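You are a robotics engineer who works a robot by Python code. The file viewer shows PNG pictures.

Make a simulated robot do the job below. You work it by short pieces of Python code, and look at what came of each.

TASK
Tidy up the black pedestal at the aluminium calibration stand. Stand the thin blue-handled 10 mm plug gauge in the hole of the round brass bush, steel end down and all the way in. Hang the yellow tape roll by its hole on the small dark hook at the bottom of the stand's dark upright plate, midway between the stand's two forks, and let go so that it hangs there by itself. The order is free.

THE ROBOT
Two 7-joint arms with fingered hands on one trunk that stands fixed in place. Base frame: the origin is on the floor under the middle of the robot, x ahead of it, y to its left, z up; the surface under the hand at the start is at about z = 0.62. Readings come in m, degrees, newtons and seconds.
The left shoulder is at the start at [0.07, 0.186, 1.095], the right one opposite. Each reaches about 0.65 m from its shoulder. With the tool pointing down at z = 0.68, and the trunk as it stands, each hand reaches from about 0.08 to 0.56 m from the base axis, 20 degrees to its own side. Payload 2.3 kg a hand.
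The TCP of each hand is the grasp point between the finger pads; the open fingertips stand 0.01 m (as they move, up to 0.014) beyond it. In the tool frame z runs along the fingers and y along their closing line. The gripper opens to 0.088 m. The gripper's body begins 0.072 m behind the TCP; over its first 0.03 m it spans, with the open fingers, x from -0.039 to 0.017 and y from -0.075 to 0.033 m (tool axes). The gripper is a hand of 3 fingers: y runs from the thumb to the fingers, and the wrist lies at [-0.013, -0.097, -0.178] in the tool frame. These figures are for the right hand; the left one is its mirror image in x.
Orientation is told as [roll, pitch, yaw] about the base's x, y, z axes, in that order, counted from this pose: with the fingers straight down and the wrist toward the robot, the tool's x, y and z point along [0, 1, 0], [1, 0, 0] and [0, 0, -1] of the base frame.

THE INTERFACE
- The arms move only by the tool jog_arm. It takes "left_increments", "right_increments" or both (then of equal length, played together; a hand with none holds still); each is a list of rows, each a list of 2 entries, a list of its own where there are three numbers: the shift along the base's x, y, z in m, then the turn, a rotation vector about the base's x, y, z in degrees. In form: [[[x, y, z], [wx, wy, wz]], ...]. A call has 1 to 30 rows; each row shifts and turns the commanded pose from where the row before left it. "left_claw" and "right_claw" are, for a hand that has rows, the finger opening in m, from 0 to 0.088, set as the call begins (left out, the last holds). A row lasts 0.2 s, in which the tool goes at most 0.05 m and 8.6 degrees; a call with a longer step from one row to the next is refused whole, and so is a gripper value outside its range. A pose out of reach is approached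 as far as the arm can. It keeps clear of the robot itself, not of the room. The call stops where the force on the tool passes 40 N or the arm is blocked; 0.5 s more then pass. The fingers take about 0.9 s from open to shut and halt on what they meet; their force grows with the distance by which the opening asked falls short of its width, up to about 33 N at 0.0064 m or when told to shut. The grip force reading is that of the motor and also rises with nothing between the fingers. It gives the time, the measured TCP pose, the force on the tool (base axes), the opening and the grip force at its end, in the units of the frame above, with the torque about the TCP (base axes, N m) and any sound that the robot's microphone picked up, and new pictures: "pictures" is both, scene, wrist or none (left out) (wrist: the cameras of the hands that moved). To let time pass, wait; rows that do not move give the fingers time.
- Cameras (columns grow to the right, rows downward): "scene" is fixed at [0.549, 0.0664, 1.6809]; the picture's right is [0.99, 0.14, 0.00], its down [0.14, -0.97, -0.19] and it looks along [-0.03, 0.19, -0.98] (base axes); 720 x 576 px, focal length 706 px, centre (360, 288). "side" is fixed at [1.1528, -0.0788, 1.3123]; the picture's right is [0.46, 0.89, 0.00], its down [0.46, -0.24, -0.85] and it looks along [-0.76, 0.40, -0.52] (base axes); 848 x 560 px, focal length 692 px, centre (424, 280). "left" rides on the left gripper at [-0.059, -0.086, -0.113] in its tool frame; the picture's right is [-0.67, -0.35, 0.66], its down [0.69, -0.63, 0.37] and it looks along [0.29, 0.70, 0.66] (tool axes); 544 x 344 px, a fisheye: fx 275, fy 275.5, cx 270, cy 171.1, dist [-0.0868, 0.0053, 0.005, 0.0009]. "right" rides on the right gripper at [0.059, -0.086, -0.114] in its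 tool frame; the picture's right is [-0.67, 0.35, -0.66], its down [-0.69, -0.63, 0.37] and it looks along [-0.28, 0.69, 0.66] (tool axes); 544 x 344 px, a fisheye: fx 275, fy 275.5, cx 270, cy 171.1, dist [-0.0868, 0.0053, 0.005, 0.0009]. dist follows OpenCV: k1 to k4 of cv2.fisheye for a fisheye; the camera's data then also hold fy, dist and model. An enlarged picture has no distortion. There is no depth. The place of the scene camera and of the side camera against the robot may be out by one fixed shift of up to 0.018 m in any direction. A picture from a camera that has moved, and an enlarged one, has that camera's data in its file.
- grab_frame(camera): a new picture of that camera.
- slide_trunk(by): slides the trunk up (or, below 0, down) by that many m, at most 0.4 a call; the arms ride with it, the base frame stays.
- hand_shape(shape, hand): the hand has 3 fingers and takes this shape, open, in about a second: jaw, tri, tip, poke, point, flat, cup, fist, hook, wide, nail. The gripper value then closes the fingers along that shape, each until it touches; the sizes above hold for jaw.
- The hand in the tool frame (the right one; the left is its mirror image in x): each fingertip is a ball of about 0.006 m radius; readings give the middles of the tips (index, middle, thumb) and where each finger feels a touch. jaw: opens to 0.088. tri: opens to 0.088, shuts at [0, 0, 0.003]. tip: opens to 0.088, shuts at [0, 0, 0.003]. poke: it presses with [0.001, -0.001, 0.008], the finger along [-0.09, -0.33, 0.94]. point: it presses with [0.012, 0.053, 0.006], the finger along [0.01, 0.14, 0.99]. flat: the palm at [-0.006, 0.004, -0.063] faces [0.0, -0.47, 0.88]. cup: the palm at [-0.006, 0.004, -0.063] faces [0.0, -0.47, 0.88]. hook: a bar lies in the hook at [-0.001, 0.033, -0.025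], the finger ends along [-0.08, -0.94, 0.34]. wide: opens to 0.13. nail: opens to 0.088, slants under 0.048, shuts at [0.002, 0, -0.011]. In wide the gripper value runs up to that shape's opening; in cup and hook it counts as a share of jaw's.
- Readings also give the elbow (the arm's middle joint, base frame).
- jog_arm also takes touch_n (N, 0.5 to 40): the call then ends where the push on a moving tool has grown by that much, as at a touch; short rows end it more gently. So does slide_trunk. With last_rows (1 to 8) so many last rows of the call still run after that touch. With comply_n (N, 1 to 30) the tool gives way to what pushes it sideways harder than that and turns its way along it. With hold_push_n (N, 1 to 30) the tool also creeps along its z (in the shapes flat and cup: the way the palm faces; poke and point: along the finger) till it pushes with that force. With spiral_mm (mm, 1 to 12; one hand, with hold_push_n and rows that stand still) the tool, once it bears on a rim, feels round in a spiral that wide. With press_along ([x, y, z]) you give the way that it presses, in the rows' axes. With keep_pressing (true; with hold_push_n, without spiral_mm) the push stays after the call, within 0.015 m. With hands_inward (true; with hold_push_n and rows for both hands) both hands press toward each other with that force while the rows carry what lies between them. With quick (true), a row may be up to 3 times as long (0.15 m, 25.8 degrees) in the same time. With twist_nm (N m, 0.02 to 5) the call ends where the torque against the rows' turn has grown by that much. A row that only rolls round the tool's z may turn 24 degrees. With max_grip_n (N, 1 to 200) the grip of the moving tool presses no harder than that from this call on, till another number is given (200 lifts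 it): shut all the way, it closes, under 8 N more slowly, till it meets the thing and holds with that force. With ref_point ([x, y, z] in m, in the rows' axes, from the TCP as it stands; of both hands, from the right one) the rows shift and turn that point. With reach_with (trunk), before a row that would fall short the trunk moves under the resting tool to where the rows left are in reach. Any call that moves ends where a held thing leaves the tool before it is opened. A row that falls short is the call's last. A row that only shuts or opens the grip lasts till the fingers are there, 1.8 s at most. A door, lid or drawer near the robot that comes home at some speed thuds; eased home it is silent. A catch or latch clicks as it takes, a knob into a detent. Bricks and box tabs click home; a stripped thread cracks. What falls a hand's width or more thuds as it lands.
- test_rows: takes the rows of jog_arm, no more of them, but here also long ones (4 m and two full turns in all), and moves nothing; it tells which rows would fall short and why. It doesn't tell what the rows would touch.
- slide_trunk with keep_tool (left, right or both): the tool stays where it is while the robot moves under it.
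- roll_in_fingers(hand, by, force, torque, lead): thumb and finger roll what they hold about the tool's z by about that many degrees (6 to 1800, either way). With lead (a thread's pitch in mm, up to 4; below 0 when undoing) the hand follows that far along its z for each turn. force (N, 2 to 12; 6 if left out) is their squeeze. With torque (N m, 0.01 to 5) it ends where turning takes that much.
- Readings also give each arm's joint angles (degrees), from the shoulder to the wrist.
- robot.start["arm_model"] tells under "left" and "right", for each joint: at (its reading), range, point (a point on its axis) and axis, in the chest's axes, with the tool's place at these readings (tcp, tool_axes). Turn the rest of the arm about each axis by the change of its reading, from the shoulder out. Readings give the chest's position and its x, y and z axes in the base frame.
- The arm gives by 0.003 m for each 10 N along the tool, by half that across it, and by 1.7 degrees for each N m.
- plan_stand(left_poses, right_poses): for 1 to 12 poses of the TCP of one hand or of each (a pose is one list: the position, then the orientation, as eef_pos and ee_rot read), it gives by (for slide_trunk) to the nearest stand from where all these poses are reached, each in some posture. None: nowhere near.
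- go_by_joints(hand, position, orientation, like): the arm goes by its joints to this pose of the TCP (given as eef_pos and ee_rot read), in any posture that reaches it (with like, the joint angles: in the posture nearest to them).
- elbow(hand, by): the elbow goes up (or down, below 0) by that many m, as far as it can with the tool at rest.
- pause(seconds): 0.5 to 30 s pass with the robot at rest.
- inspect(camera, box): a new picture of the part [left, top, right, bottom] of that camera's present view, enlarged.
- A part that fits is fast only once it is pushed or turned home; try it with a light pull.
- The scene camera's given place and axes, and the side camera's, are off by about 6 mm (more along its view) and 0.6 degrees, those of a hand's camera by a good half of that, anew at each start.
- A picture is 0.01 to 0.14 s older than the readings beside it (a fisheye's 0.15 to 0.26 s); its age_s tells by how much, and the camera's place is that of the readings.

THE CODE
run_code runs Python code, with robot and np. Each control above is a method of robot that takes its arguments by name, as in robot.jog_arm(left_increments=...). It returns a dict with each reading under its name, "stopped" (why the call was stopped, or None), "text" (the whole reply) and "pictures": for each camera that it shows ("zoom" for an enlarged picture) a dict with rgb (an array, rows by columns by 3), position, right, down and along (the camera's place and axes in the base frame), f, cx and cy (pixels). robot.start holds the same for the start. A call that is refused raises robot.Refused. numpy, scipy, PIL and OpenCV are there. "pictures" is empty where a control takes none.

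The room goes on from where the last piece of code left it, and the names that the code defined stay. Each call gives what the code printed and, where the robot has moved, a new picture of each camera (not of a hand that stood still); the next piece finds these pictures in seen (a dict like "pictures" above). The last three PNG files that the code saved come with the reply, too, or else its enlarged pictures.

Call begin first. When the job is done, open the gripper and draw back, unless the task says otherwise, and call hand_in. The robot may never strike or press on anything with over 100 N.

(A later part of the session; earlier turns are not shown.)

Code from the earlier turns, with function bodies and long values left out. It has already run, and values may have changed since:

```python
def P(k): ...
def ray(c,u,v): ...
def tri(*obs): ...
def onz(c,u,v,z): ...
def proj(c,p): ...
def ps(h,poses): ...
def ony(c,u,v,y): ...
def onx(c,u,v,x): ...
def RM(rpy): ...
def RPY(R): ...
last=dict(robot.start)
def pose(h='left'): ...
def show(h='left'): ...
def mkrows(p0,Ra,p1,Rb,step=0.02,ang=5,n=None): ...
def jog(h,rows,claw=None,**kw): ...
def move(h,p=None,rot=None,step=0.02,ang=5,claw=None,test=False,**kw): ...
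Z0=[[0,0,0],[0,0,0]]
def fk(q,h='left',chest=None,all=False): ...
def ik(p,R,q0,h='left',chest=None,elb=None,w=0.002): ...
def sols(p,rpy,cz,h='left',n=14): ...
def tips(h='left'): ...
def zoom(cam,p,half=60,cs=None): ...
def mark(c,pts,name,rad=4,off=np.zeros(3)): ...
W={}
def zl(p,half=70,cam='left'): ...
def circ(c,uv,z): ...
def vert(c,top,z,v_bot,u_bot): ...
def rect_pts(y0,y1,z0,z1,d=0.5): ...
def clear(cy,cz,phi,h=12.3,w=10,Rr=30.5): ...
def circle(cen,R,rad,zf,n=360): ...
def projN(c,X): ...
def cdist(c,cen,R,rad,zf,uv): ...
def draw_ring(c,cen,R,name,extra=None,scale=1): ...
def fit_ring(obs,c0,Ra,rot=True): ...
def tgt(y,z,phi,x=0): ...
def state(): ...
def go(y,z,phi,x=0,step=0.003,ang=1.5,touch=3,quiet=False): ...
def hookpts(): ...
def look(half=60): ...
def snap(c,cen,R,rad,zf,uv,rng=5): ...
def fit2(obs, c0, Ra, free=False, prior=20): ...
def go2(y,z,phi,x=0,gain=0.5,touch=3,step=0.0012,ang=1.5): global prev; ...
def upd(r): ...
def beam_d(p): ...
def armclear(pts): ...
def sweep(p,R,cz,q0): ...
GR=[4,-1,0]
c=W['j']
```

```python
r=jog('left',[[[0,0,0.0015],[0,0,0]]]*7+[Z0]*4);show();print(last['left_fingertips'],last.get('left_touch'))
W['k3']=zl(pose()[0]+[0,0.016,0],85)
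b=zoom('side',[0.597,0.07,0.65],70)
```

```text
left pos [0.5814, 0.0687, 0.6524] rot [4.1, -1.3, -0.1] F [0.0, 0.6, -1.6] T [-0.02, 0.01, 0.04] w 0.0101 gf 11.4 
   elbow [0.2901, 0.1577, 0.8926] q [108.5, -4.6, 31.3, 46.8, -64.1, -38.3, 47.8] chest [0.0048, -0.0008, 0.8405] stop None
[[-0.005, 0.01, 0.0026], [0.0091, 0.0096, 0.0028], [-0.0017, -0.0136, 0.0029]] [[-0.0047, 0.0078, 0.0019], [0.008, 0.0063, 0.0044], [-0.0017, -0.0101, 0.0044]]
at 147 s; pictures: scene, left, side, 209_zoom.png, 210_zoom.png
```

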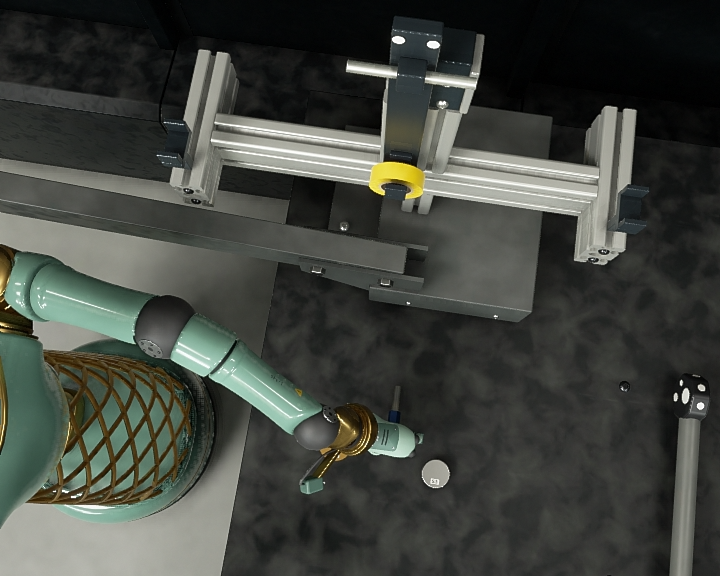

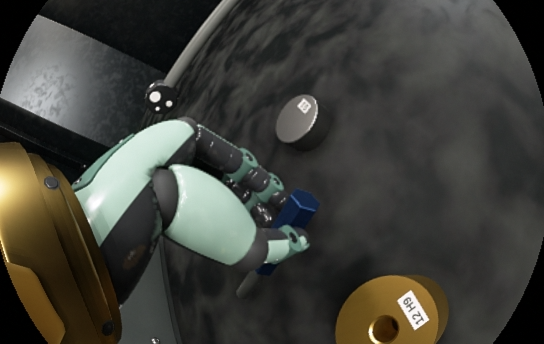

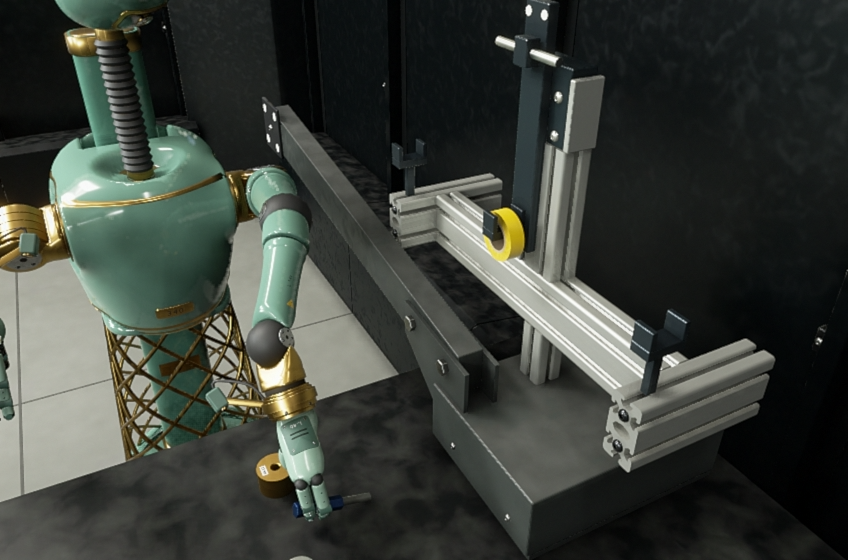

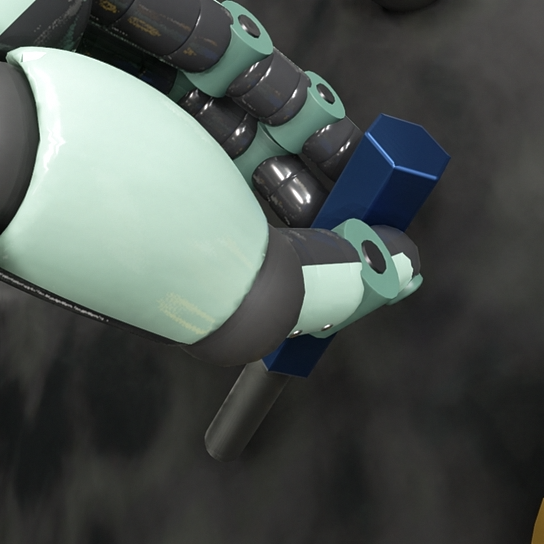

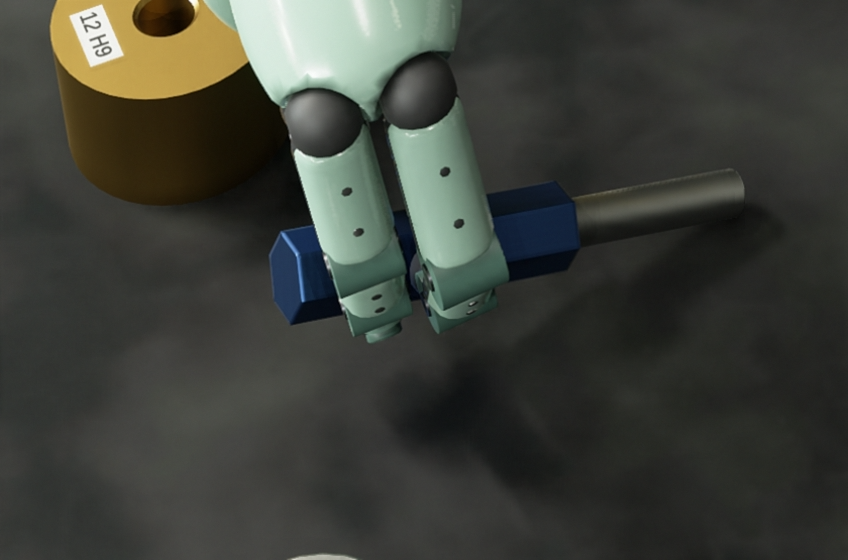

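```python
r=jog('left',[[[0,0,-0.0012],[0,0,0]]]*19,touch_n=3.5);show();print(last.get('left_touch'))
b=zoom('side',[0.597,0.07,0.65],70)
W['k4']=zl(pose()[0]+[0,0.016,0],85)
```

```text
left pos [0.5811, 0.0701, 0.6361] rot [4.1, -1.4, 0.0] F [1.5, -0.3, 4.8] T [0.01, -0.03, 0.01] w 0.0076 gf 5.4 
   elbow [0.295, 0.1524, 0.8827] q [105.8, -5.3, 29.9, 45.5, -64.6, -36.4, 48.8] chest [0.0048, -0.0019, 0.8409] stop stopped in row 18 (left hand): the force on the tool changed by as much as was asked; the commanded pose now lies on the row's line, as far along as the tool got
[[-0.0057, 0.0057, 0.006], [0.0091, 0.0048, 0.0065], [-0.0006, -0.0092, 0.0046]]
at 151 s; pictures: scene, left, side, 213_zoom.png, 215_zoom.png
```

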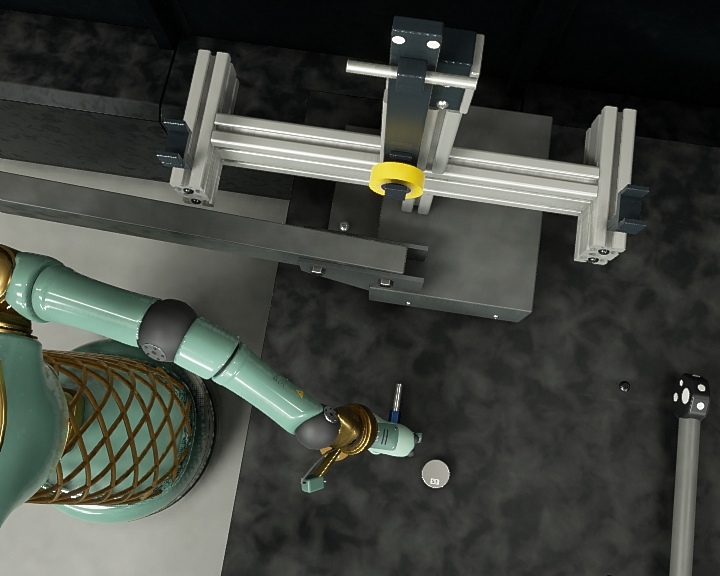

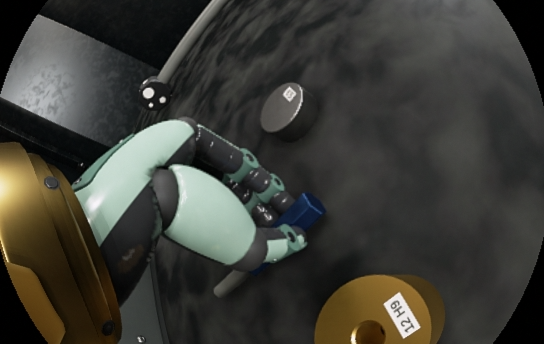

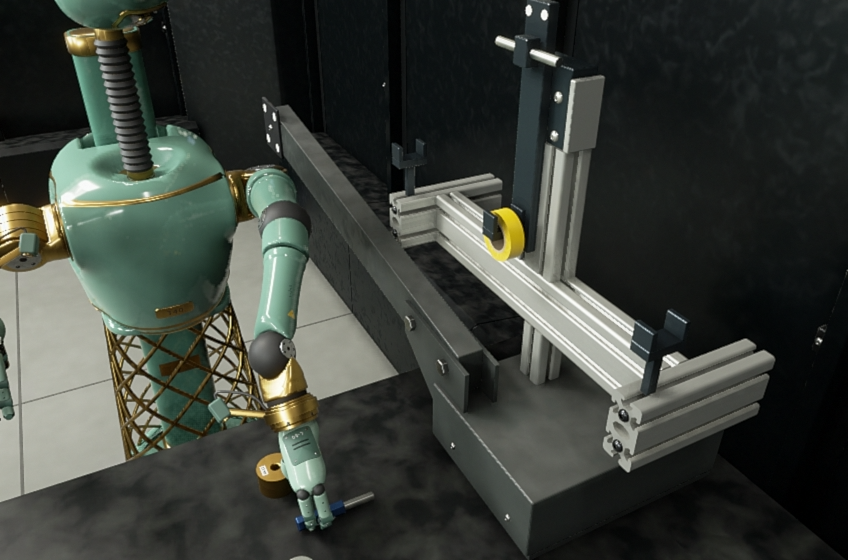

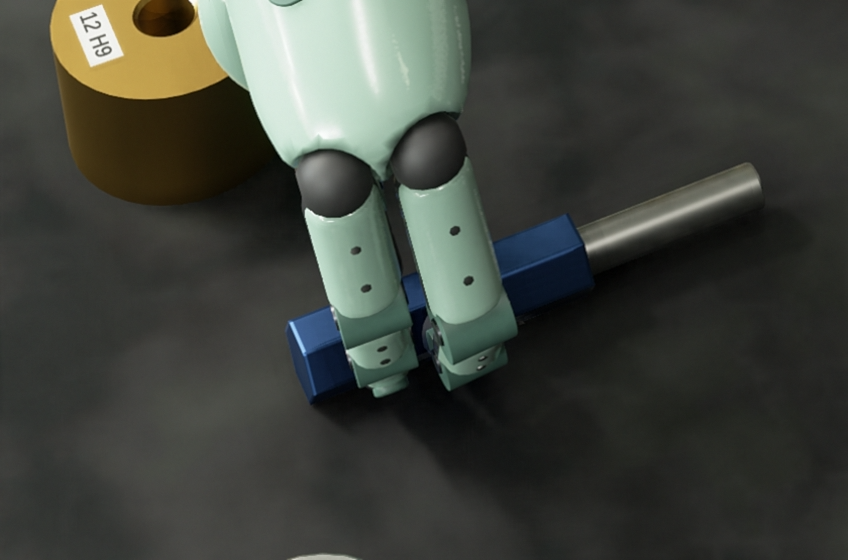

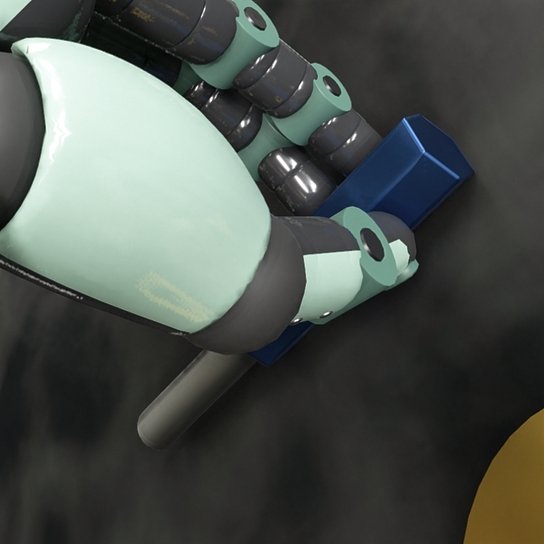

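```python
r=jog('left',[Z0],claw=0.035)
r=move('left',[0.575,0.088,0.69],[2,-2,0],step=0.006)
r=upd(robot.hand_shape(shape='nail',hand='left'));print(last['left_fingertips'],last['left_gripper_width'])
for w in [0.045,0.03,0.016]:
    r=jog('left',[Z0],claw=w);print(w,last['left_gripper_width'],last['left_fingertips'])
W['n']=zl(pose()[0],60)
b=zoom('side',pose()[0]+[0.019,-0.007,0.02],70)
```

```text
left pos [0.574, 0.0855, 0.6881] rot [1.9, -2.0, -0.1] F [-0.2, 0.5, -0.6] T [0.01, -0.02, -0.03] w 0.0357 gf 0.1 
   elbow [0.2836, 0.1769, 0.927] q [117.9, 0.9, 30.8, 58.1, -62.5, -35.9, 48.5] chest [0.0031, -0.0025, 0.84] stop None
[[0.0001, 0.0485, 0.0022], [0.0081, -0.0037, -0.0358], [0.0003, -0.0488, 0.0021]] 0.0837
0.045 0.0437 [[-0.0005, 0.0287, -0.0117], [0.0085, -0.0031, -0.0405], [0.0002, -0.0289, -0.0111]]
0.03 0.0299 [[-0.0012, 0.0197, -0.0102], [0.0074, -0.0019, -0.0402], [-0.0009, -0.0223, -0.0122]]
0.016 0.0161 [[-0.0025, 0.0123, -0.0108], [0.0071, -0.0031, -0.0411], [-0.002, -0.0141, -0.0121]]
at 161 s; pictures: scene, left, side, 224_zoom.png, 225_zoom.png
```

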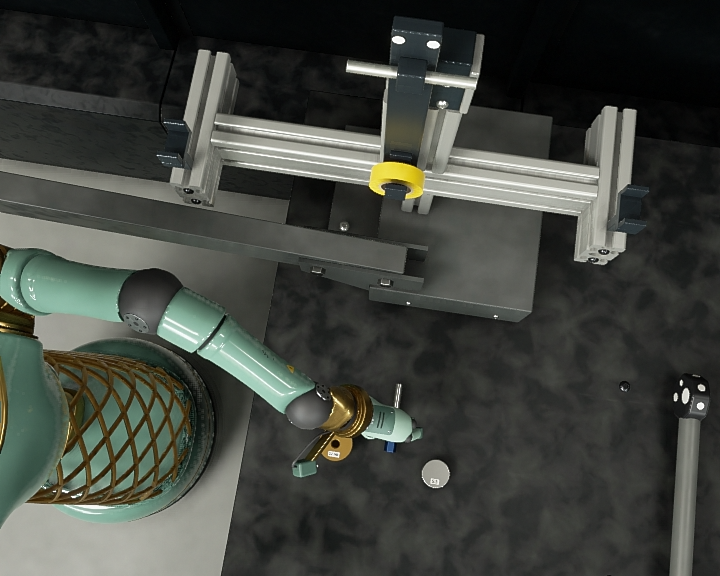

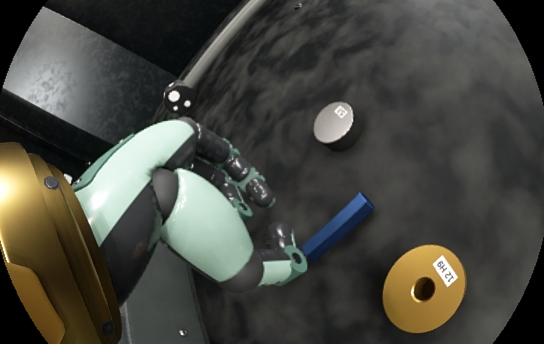

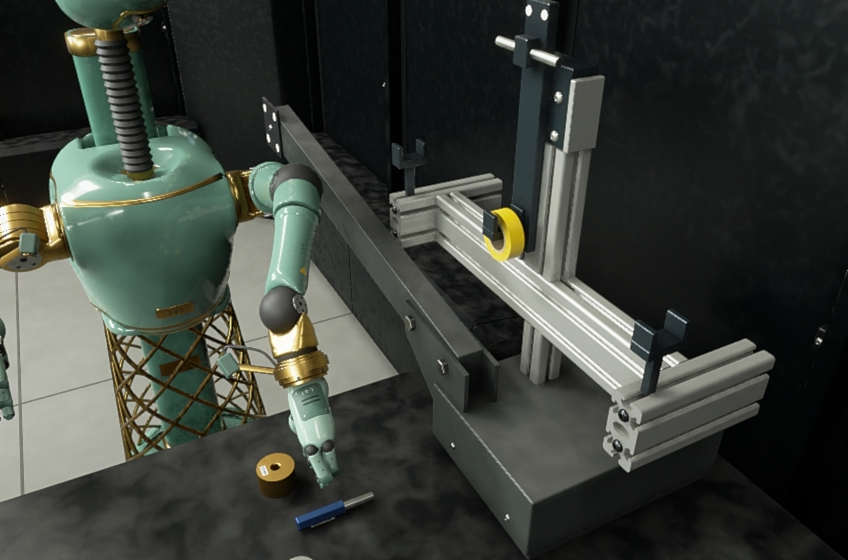

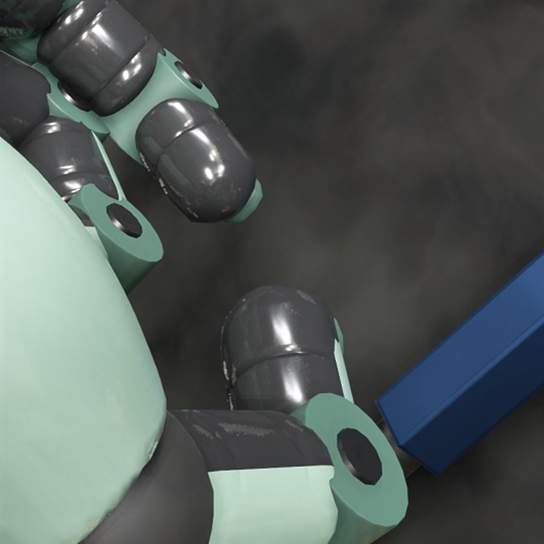

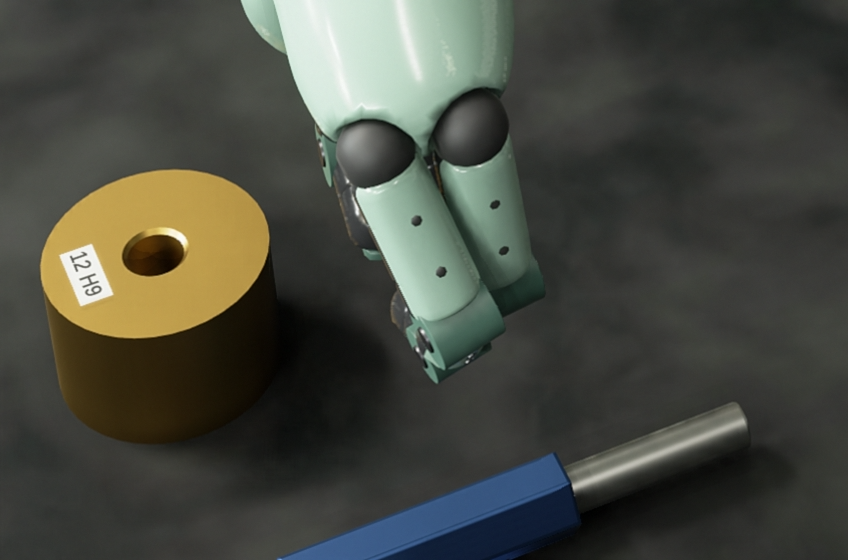

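```python
c=W['n'];print('shoulder',onz(c,377,405,0.6345),onz(c,400,446,0.6345))
r=upd(robot.hand_shape(shape='jaw',hand='left'))
r=jog('left',[Z0],claw=0.032)
r=move('left',[0.579,0.090,0.655],[0,0,0],step=0.005)
r=move('left',[0.579,0.090,0.638],[0,0,0],step=0.003,touch_n=2.5)
r=jog('left',[[[0,0,-0.0008],[0,0,0]]]*16,touch_n=2);show();print(last.get('left_touch'))
r=jog('left',[Z0]*8,claw=0.0,max_grip_n=10,hold_push_n=3);show();print(last['left_fingertips'],last.get('left_touch'))
W['k']=zl(pose()[0]+[0,0.005,0],85)
b=zoom('side',[0.597,0.08,0.65],70)
```

```text
shoulder [0.5811 0.1091 0.6345] [0.5727 0.1087 0.6345]
left pos [0.5792, 0.0934, 0.6534] rot [0.3, 0.3, 0.0] F [0.9, 0.0, -0.6] T [0.01, -0.01, 0.04] w 0.0321 gf 0.1 
   elbow [0.2907, 0.1792, 0.9034] q [110.6, 1.9, 32.0, 51.9, -60.6, -35.1, 43.6] chest [0.0035, -0.0025, 0.84] stop None
left pos [0.5791, 0.0883, 0.6402] rot [-0.1, -0.2, 0.0] F [-0.2, -0.3, 0.6] T [-0.01, 0.02, -0.03] w 0.0321 gf 0.0 
   elbow [0.2932, 0.1776, 0.8963] q [108.9, 0.8, 30.2, 52.0, -61.5, -32.3, 46.2] chest [0.0034, -0.0025, 0.84] stop None
left pos [0.5795, 0.0877, 0.6295] rot [-0.1, -0.2, 0.0] F [0.4, 0.3, 0.8] T [-0.01, -0.01, 0.02] w 0.0328 gf 0.2 
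   elbow [0.2919, 0.1734, 0.8872] q [107.3, 0.2, 29.4, 51.2, -61.7, -31.2, 46.8] chest [0.0032, -0.0026, 0.84] stop stopped in row 15 (left hand): the force on the tool changed by as much as was asked; the commanded pose now lies on the row's line, as far along as the tool got
[None, None, [-0.0035, -0.0252, 0.0106]]
left pos [0.579, 0.0876, 0.6294] rot [-0.1, -0.2, 0.0] F [0.3, -0.5, 1.9] T [0.03, 0.08, -0.01] w 0.0155 gf 10.0 
   elbow [0.2946, 0.1744, 0.8899] q [107.2, 0.2, 29.4, 51.0, -61.7, -31.2, 46.7] chest [0.0036, -0.0012, 0.8412] stop None
[[-0.0062, 0.0092, 0.0024], [0.009, 0.0112, 0.0028], [-0.0004, -0.0152, 0.0013]] [[-0.0059, 0.0069, 0.0007], [0.0089, 0.0075, 0.0003], [-0.0017, -0.0127, 0.0041]]
at 172 s; pictures: scene, left, side, 234_zoom.png, 235_zoom.png
```

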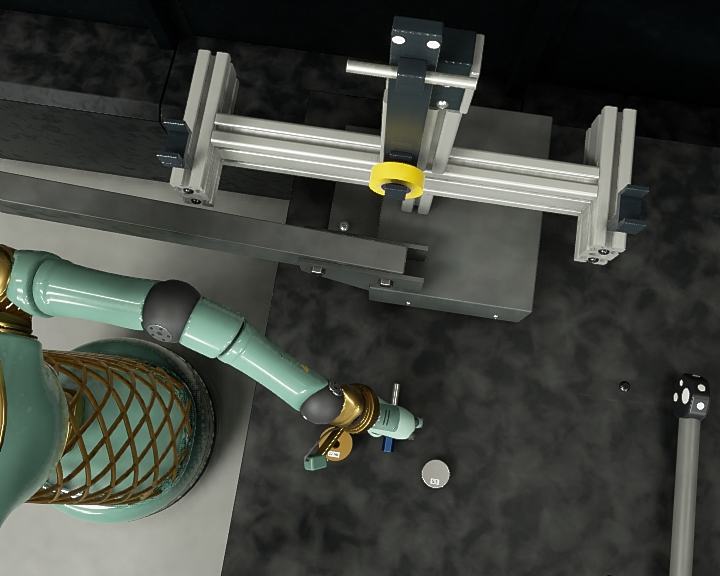

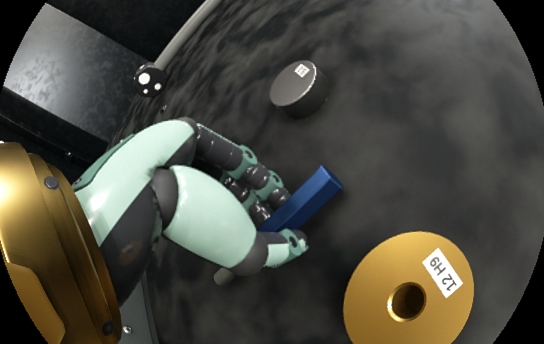

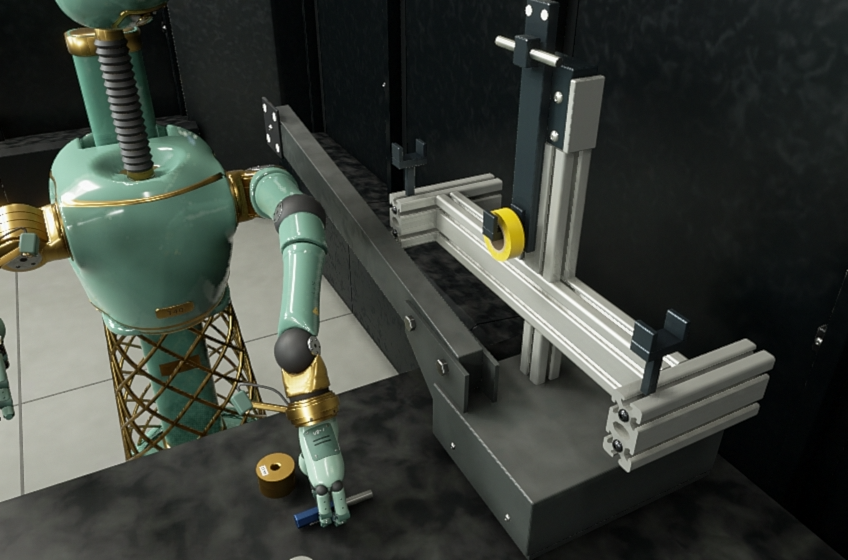

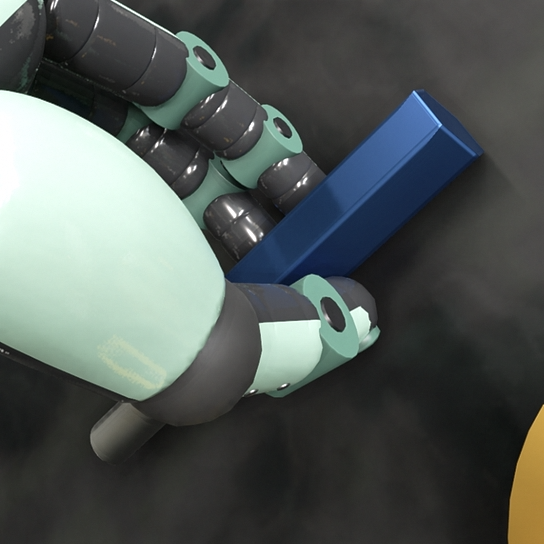

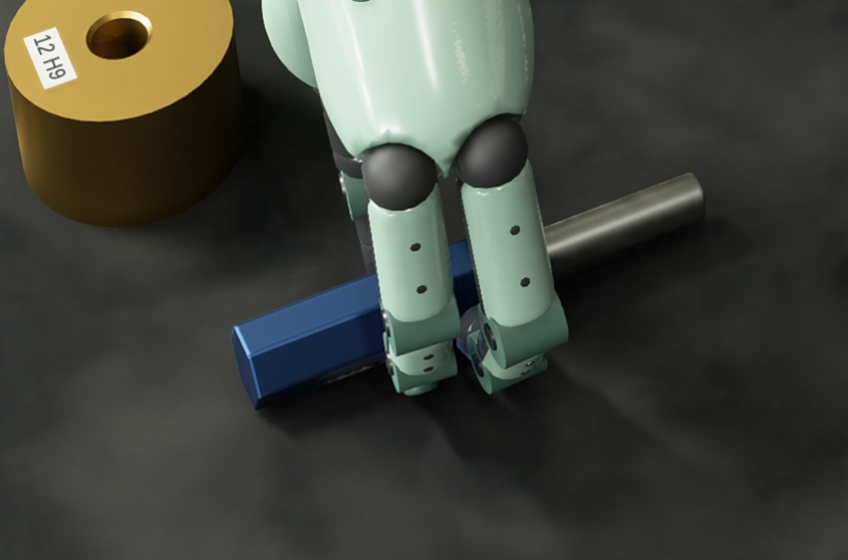

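```python
r=jog('left',[[[0,0,0.002],[0,0,0]]]*6+[Z0]*3,claw=0.0,max_grip_n=14);show();print(last['left_fingertips'],last.get('left_touch'))
W['k2']=zl(pose()[0]+[0,0.005,0],85)
r=upd(robot.pause(seconds=3));print(r['left_mean force'],last['left_gripper_width'],last['left_finger_force'],last['left_fingertips'],last.get('left_touch'))
W['k3']=zl(pose()[0]+[0,0.005,0],85)
b=zoom('side',[0.597,0.08,0.65],70)
```

```text
left pos [0.5798, 0.0872, 0.641] rot [-0.1, -0.2, 0.0] F [-0.4, 0.6, -0.4] T [0.03, -0.02, -0.02] w 0.0136 gf 14.4 
   elbow [0.293, 0.1779, 0.894] q [108.7, 0.4, 30.3, 51.0, -60.7, -32.8, 45.3] chest [0.0037, -0.001, 0.8411] stop None
[[-0.0062, 0.0092, 0.0024], [0.0093, 0.0114, 0.0028], [0.0002, -0.0143, 0.0016]] [[-0.0059, 0.007, 0.0013], [0.0118, 0.0071, 0.0006], [0.0003, -0.0103, 0.001]]
[-0.07, -0.14, -0.66] 0.0078 14.3 [[-0.0039, 0.0042, 0.0021], [0.0094, 0.0053, 0.0007], [-0.0004, -0.0033, -0.0008]] [[-0.0049, 0.0094, -0.0144], [0.0093, 0.0061, -0.0048], [0.0004, -0.0054, -0.0176]]
at 177 s; pictures: scene, left, side, 239_zoom.png, 242_zoom.png, 243_zoom.png
```

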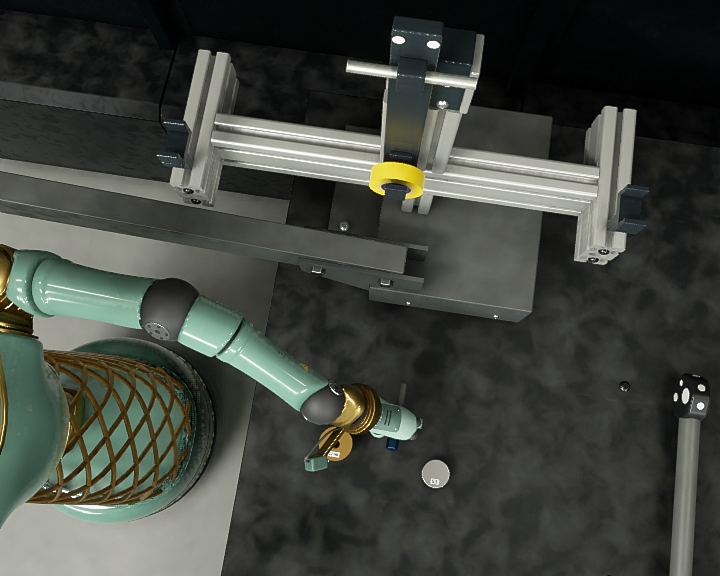

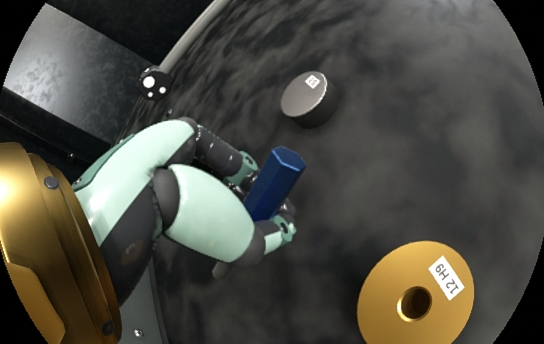

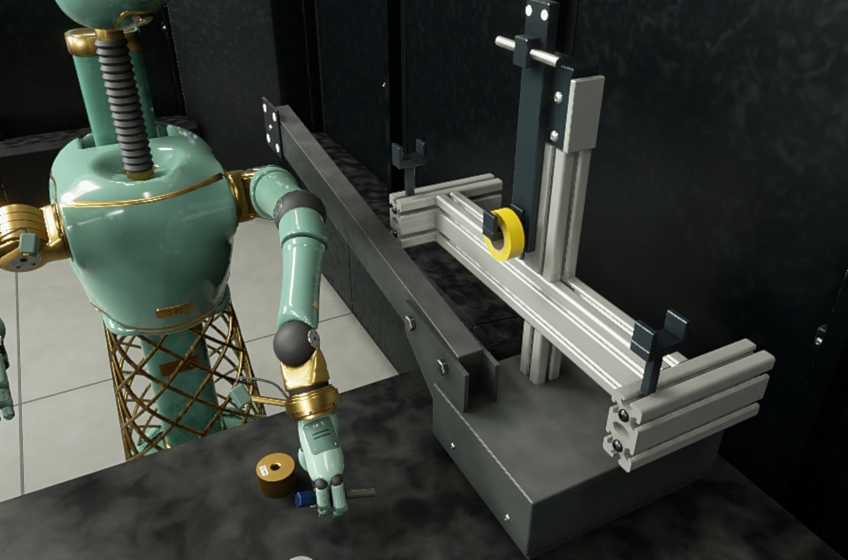

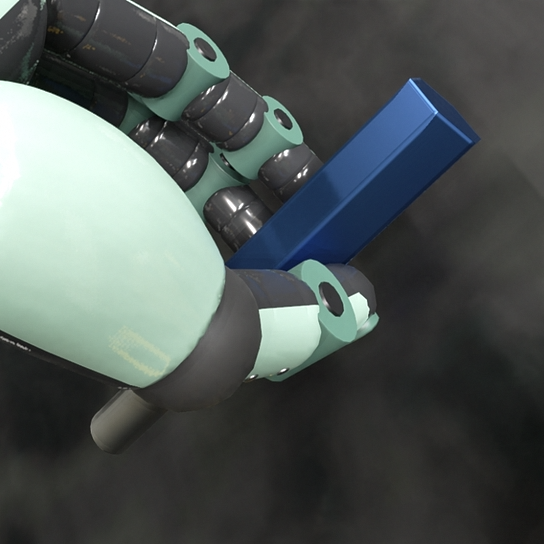

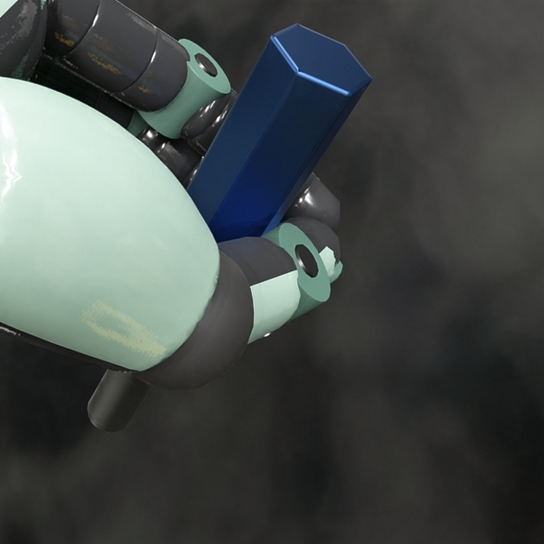

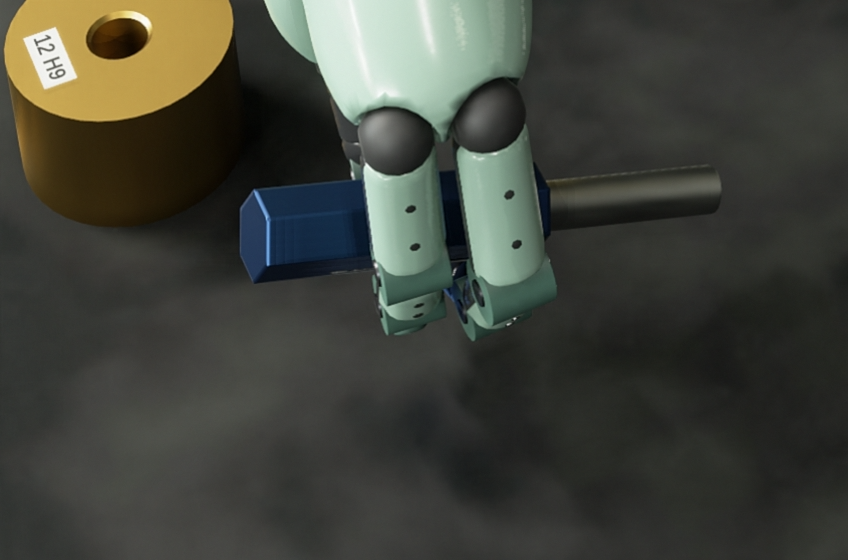

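```python
r=upd(robot.pause(seconds=4));print(r['left_mean force'],last['left_gripper_width'],last['left_finger_force'],last['left_fingertips'],last.get('left_touch'))
W['k4']=zl(pose()[0]+[0,0.005,0],85)
b=zoom('side',[0.597,0.08,0.65],70)
a=zoom('scene',[0.597,0.08,0.65],60)
```

```text
[0.1, -0.06, -0.7] 0.0022 14.2 [[-0.0008, 0.0047, 0.0026], [0.01, 0.0027, 0.0007], [0.0014, -0.0043, 0.001]] [[-0.0021, 0.0092, -0.015], None, [0.0009, -0.007, -0.0166]]
at 181 s; pictures: scene, left, side, 247_zoom.png, 248_zoom.png, 249_zoom.png
```

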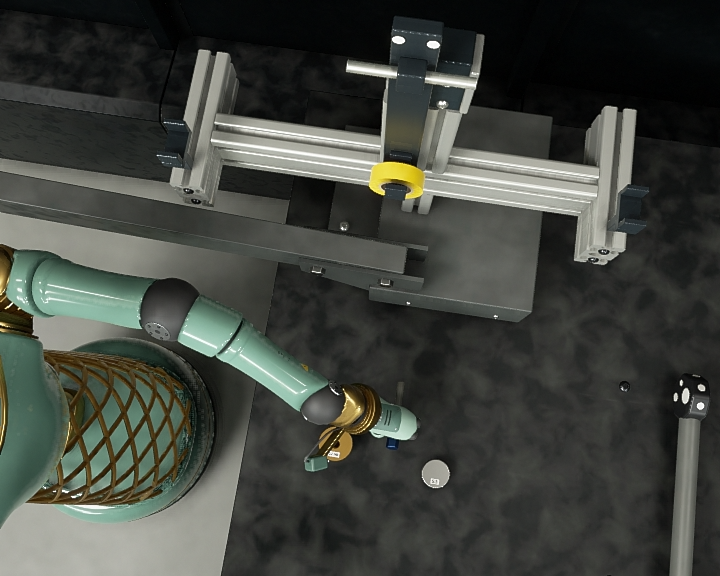

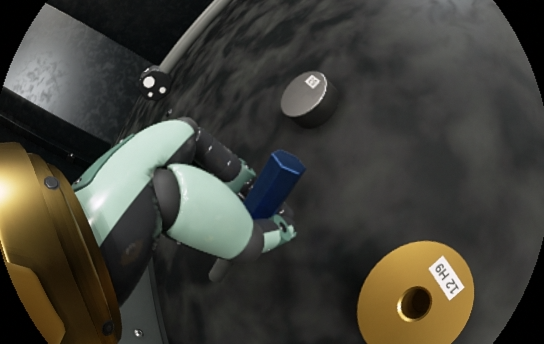

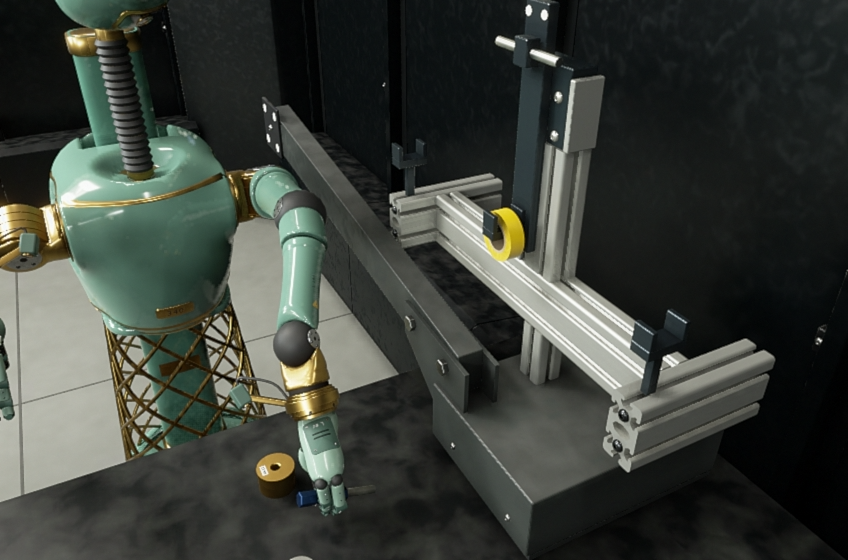

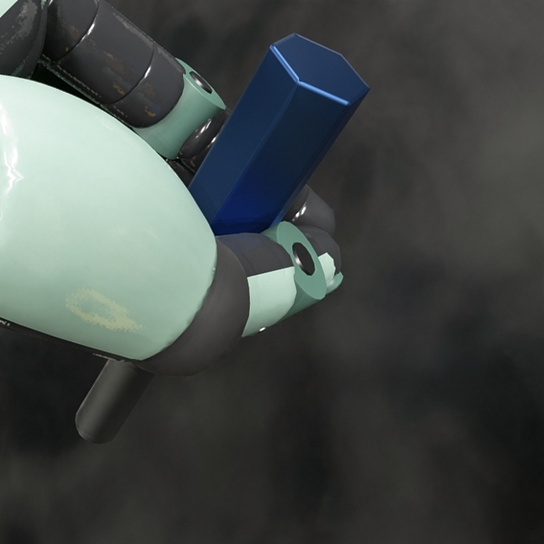

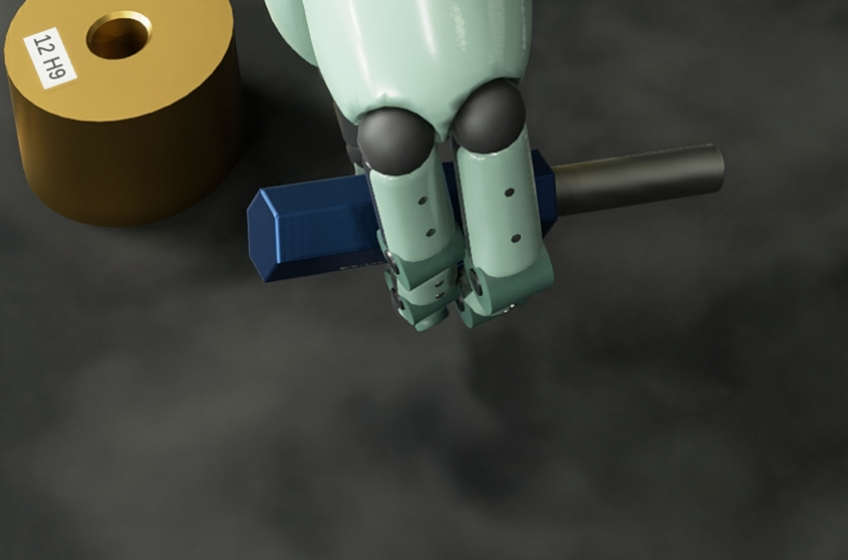

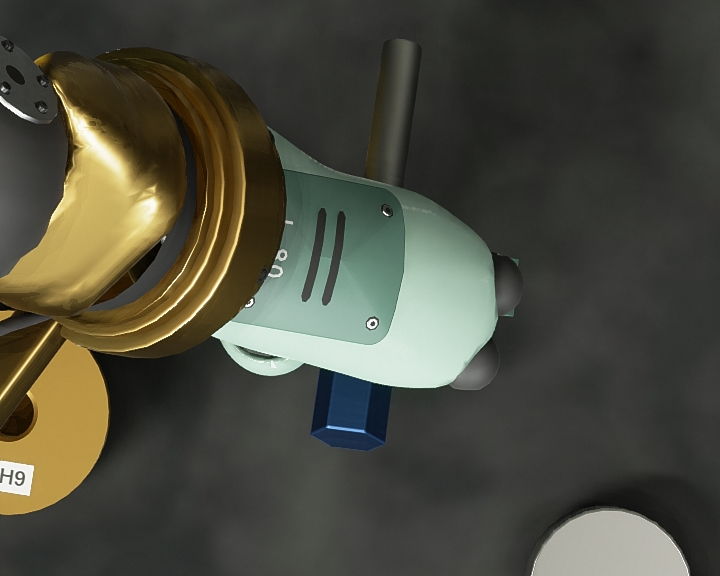

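```python
e,_1=tri((a,348,437),(b,263,235));t,_2=tri((a,402,44),(b,718,168));print(e,t,_1,_2,np.linalg.norm(t-e))
p,R=pose();u=(t-e)/np.linalg.norm(t-e);print('dir tool',R.T@u,np.degrees(np.arcsin(u[2])))
r=move('left',[0.565,0.13,0.648],[0,0,0],step=0.005,touch_n=3)
r=move('left',[0.51,0.135,0.652],[0,0,0],step=0.005,touch_n=3)
print(last['left_fingertips'],last.get('left_touch'))
W['k5']=zl(pose()[0]+[0,0.005,0],85)
```

```text
[0.5969 0.0476 0.6808] [0.5992 0.1407 0.6534] [0.0016, 0.0016] [0.0018, 0.0018] 0.09699781559379257
dir tool [0.9595 0.0224 0.2808] -16.403544216750714
left pos [0.5637, 0.1307, 0.6473] rot [-0.1, -0.2, 0.0] F [0.1, 0.3, -1.0] T [-0.02, -0.02, 0.02] w 0.0011 gf 14.5 
   elbow [0.2818, 0.2073, 0.9239] q [116.9, 7.9, 24.6, 66.6, -63.3, -25.4, 48.6] chest [0.0036, -0.0007, 0.8411] stop None
left pos [0.5106, 0.1359, 0.6528] rot [0.0, 0.2, 0.0] F [0.8, 0.3, -0.6] T [0.0, 0.0, 0.03] w 0.0011 gf 14.1 
   elbow [0.2581, 0.1903, 0.976] q [131.6, 1.3, 10.2, 91.2, -71.3, -10.7, 70.6] chest [0.0038, -0.001, 0.8392] stop None
[[-0.0023, 0.0026, 0.0033], [0.0094, 0.0012, 0.0026], [0.0021, -0.0041, 0.001]] [[-0.0011, 0.008, -0.016], None, [0.0004, -0.0077, -0.0172]]
at 187 s; pictures: scene, left, side, 254_zoom.png
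```

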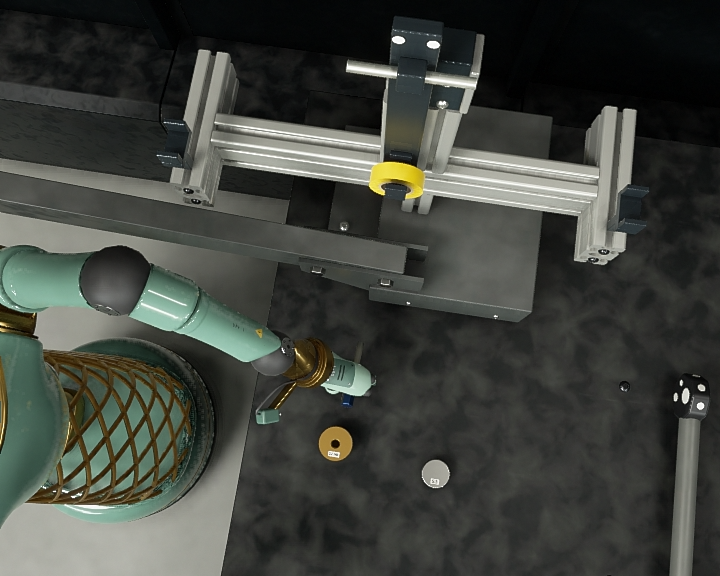

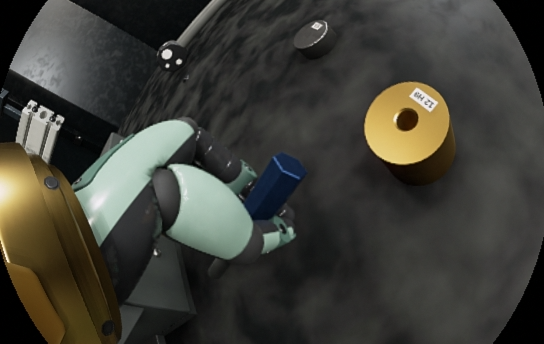

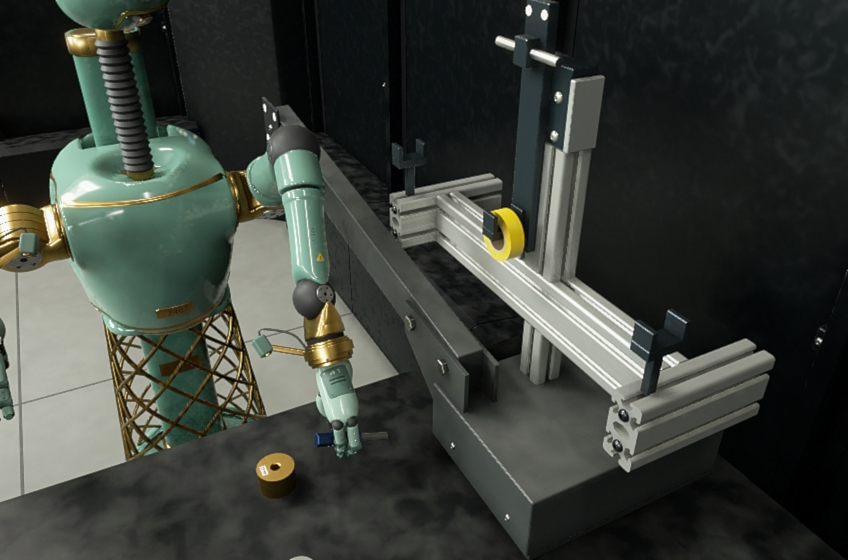

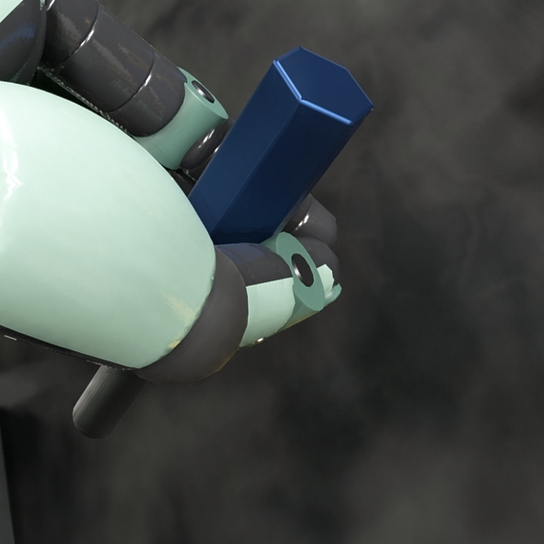

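```python
r=upd(robot.slide_trunk(by=0.08,keep_tool='left'));show()
TIP=np.array([0.058,0,0.0])
def simrows(p1,Rb):
    q,e,ea,pts=ik(np.array(p1),Rb,np.array(last['left_joint angles'],float));return np.round(q),np.round(pts[3],3),np.round(pts[5],3),round(armclear(pts),3)
for rot in [[-15,0,12],[-30,0,25],[-45,0,36]]:
    Rb=RM(rot);p1=np.array([0.505,0.13,max(0.655,0.638-(Rb@TIP)[2])]);print(rot,p1,simrows(p1,Rb))
    r=move('left',p1,rot,step=0.004,ang=2.5,touch_n=3)
    print('   ',last.get('left_touch'))
    if r['stopped'] or beam_d(last['left_elbow'])<0.075: break
p,R=pose();W['k6']=zl(p+R@[0.005,0,0],85)
```

```text
left pos [0.5104, 0.1349, 0.6515] rot [0.0, 0.2, 0.0] F [-0.9, -0.3, -0.7] T [-0.03, 0.0, -0.02] w 0.0011 gf 13.9 
   elbow [0.2743, 0.1082, 0.9944] q [114.9, -21.5, -16.3, 86.2, -56.8, 14.1, 80.4] chest [0.0056, -0.0017, 0.9194] stop None
[-15, 0, 12] [0.505 0.13  0.655] (array([115., -19., -17.,  91., -44.,  23.,  83.]), array([0.279, 0.115, 0.991]), array([0.398, 0.167, 0.823]), np.float64(0.101))
left pos [0.5021, 0.1305, 0.6545] rot [-15.2, -0.2, 11.7] F [-0.5, -0.2, -1.0] T [0.02, 0.0, -0.01] w 0.001 gf 14.3 
   elbow [0.2783, 0.1381, 0.9991] q [116.9, -13.5, -9.9, 93.1, -34.5, 20.2, 66.9] chest [0.004, -0.0022, 0.9211] stop None
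    [[-0.0015, 0.0084, -0.0158], None, [0.0013, -0.0082, -0.0169]]
[-30, 0, 25] [0.505 0.13  0.667] (array([116., -11.,  -9.,  98., -23.,  31.,  71.]), array([0.281, 0.144, 1.002]), array([0.375, 0.18 , 0.815]), np.float64(0.088))
left pos [0.5065, 0.1292, 0.6683] rot [-29.8, 0.3, 25.3] F [-0.3, -0.1, -1.0] T [0.02, -0.02, -0.04] w 0.001 gf 14.3 
   elbow [0.2769, 0.1449, 1.0061] q [117.8, -11.2, -9.0, 99.2, -22.4, 30.2, 71.4] chest [0.004, -0.0021, 0.9211] stop None
    [[-0.0024, 0.0089, -0.0168], None, [0.0017, -0.0081, -0.0169]]
[-45, 0, 36] [0.505 0.13  0.679] (array([115.,  -9.,  -7., 105., -11.,  47.,  74.]), array([0.284, 0.151, 0.996]), array([0.347, 0.182, 0.796]), np.float64(0.086))
left pos [0.5044, 0.1306, 0.6773] rot [-45.0, 0.1, 36.0] F [0.2, -0.2, -1.0] T [0.01, 0.01, 0.0] w 0.001 gf 13.6 
   elbow [0.2815, 0.1535, 0.9972] q [115.5, -9.3, -7.0, 106.7, -9.9, 48.1, 73.4] chest [0.0039, -0.0021, 0.9211] stop None
    [[-0.0018, 0.008, -0.0169], None, [0.0003, -0.0078, -0.0169]]
at 195 s; pictures: scene, right, left, side, 261_zoom.png
```

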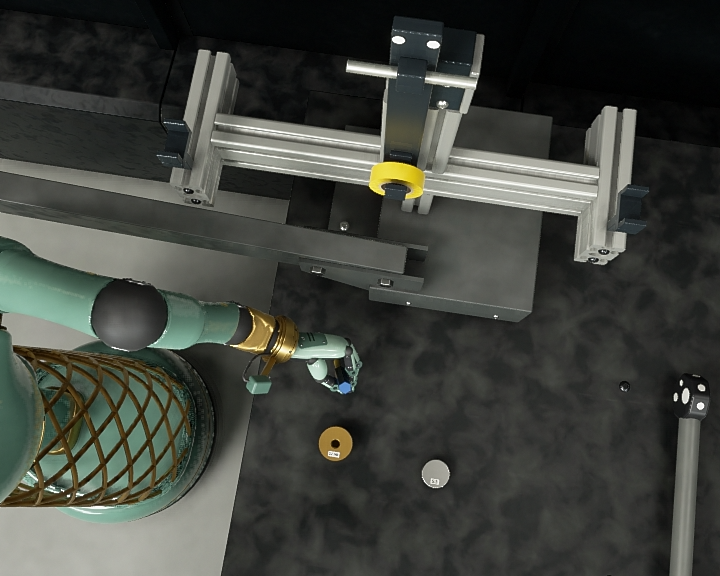

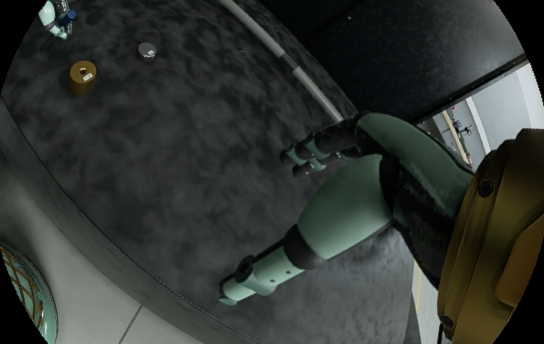

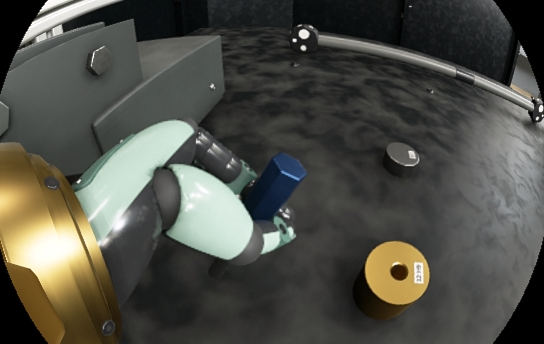

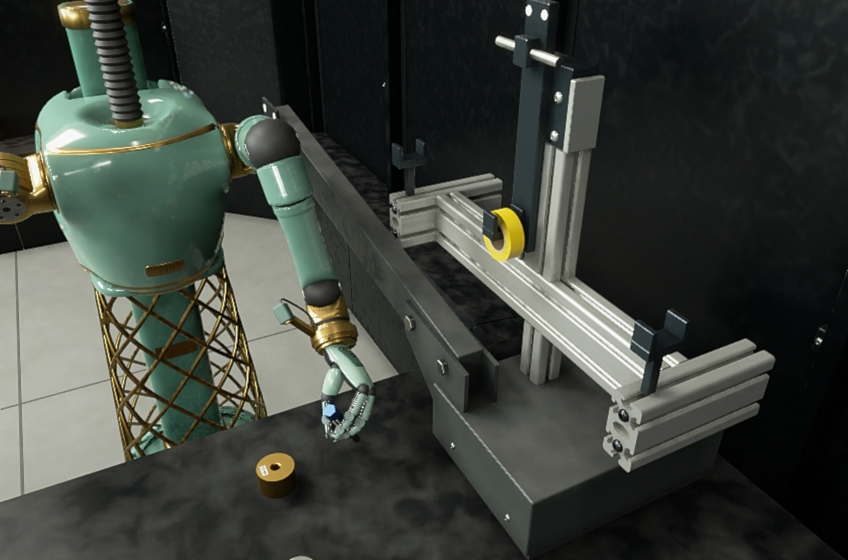

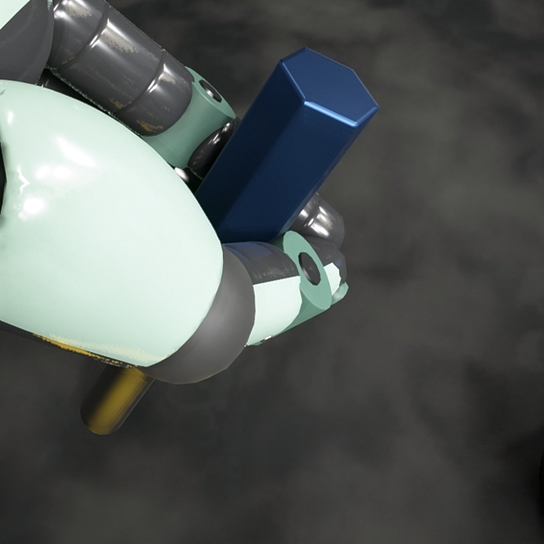

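```python
for rot in [[-60,0,43],[-74,0,48]]:
    Rb=RM(rot);p1=np.array([0.505,0.125,max(0.655,0.638-(Rb@TIP)[2])]);print(rot,p1,simrows(p1,Rb))
    r=move('left',p1,rot,step=0.004,ang=2.5,touch_n=3)
    print('   ',last.get('left_touch'))
    if r['stopped'] or beam_d(last['left_elbow'])<0.075: break
p,R=pose();W['k7']=zl(p+R@[0.005,0,0],85)
b=zoom('side',p+[0.0,0.0,0.005],70)
a=zoom('scene',p+[0.01,-0.01,0.0],60)
```

```text
[-60, 0, 43] [0.505  0.125  0.6882] (array([109.,  -6.,  -3., 107.,  -4.,  64.,  77.]), array([0.292, 0.16 , 0.975]), array([0.325, 0.176, 0.766]), np.float64(0.092))
left pos [0.5069, 0.1242, 0.6894] rot [-59.9, 0.0, 43.0] F [0.3, -0.1, -0.2] T [0.0, 0.01, 0.0] w 0.0 gf 13.9 
   elbow [0.2922, 0.1571, 0.9791] q [109.9, -7.4, -3.9, 108.3, -3.0, 65.3, 77.6] chest [0.0039, -0.0008, 0.9224] stop stopped in row 7 (left hand): the held thing left the tool; the commanded pose is now the measured one
    None
at 198 s; pictures: scene, left, side, 265_zoom.png, 266_zoom.png, 267_zoom.png
```

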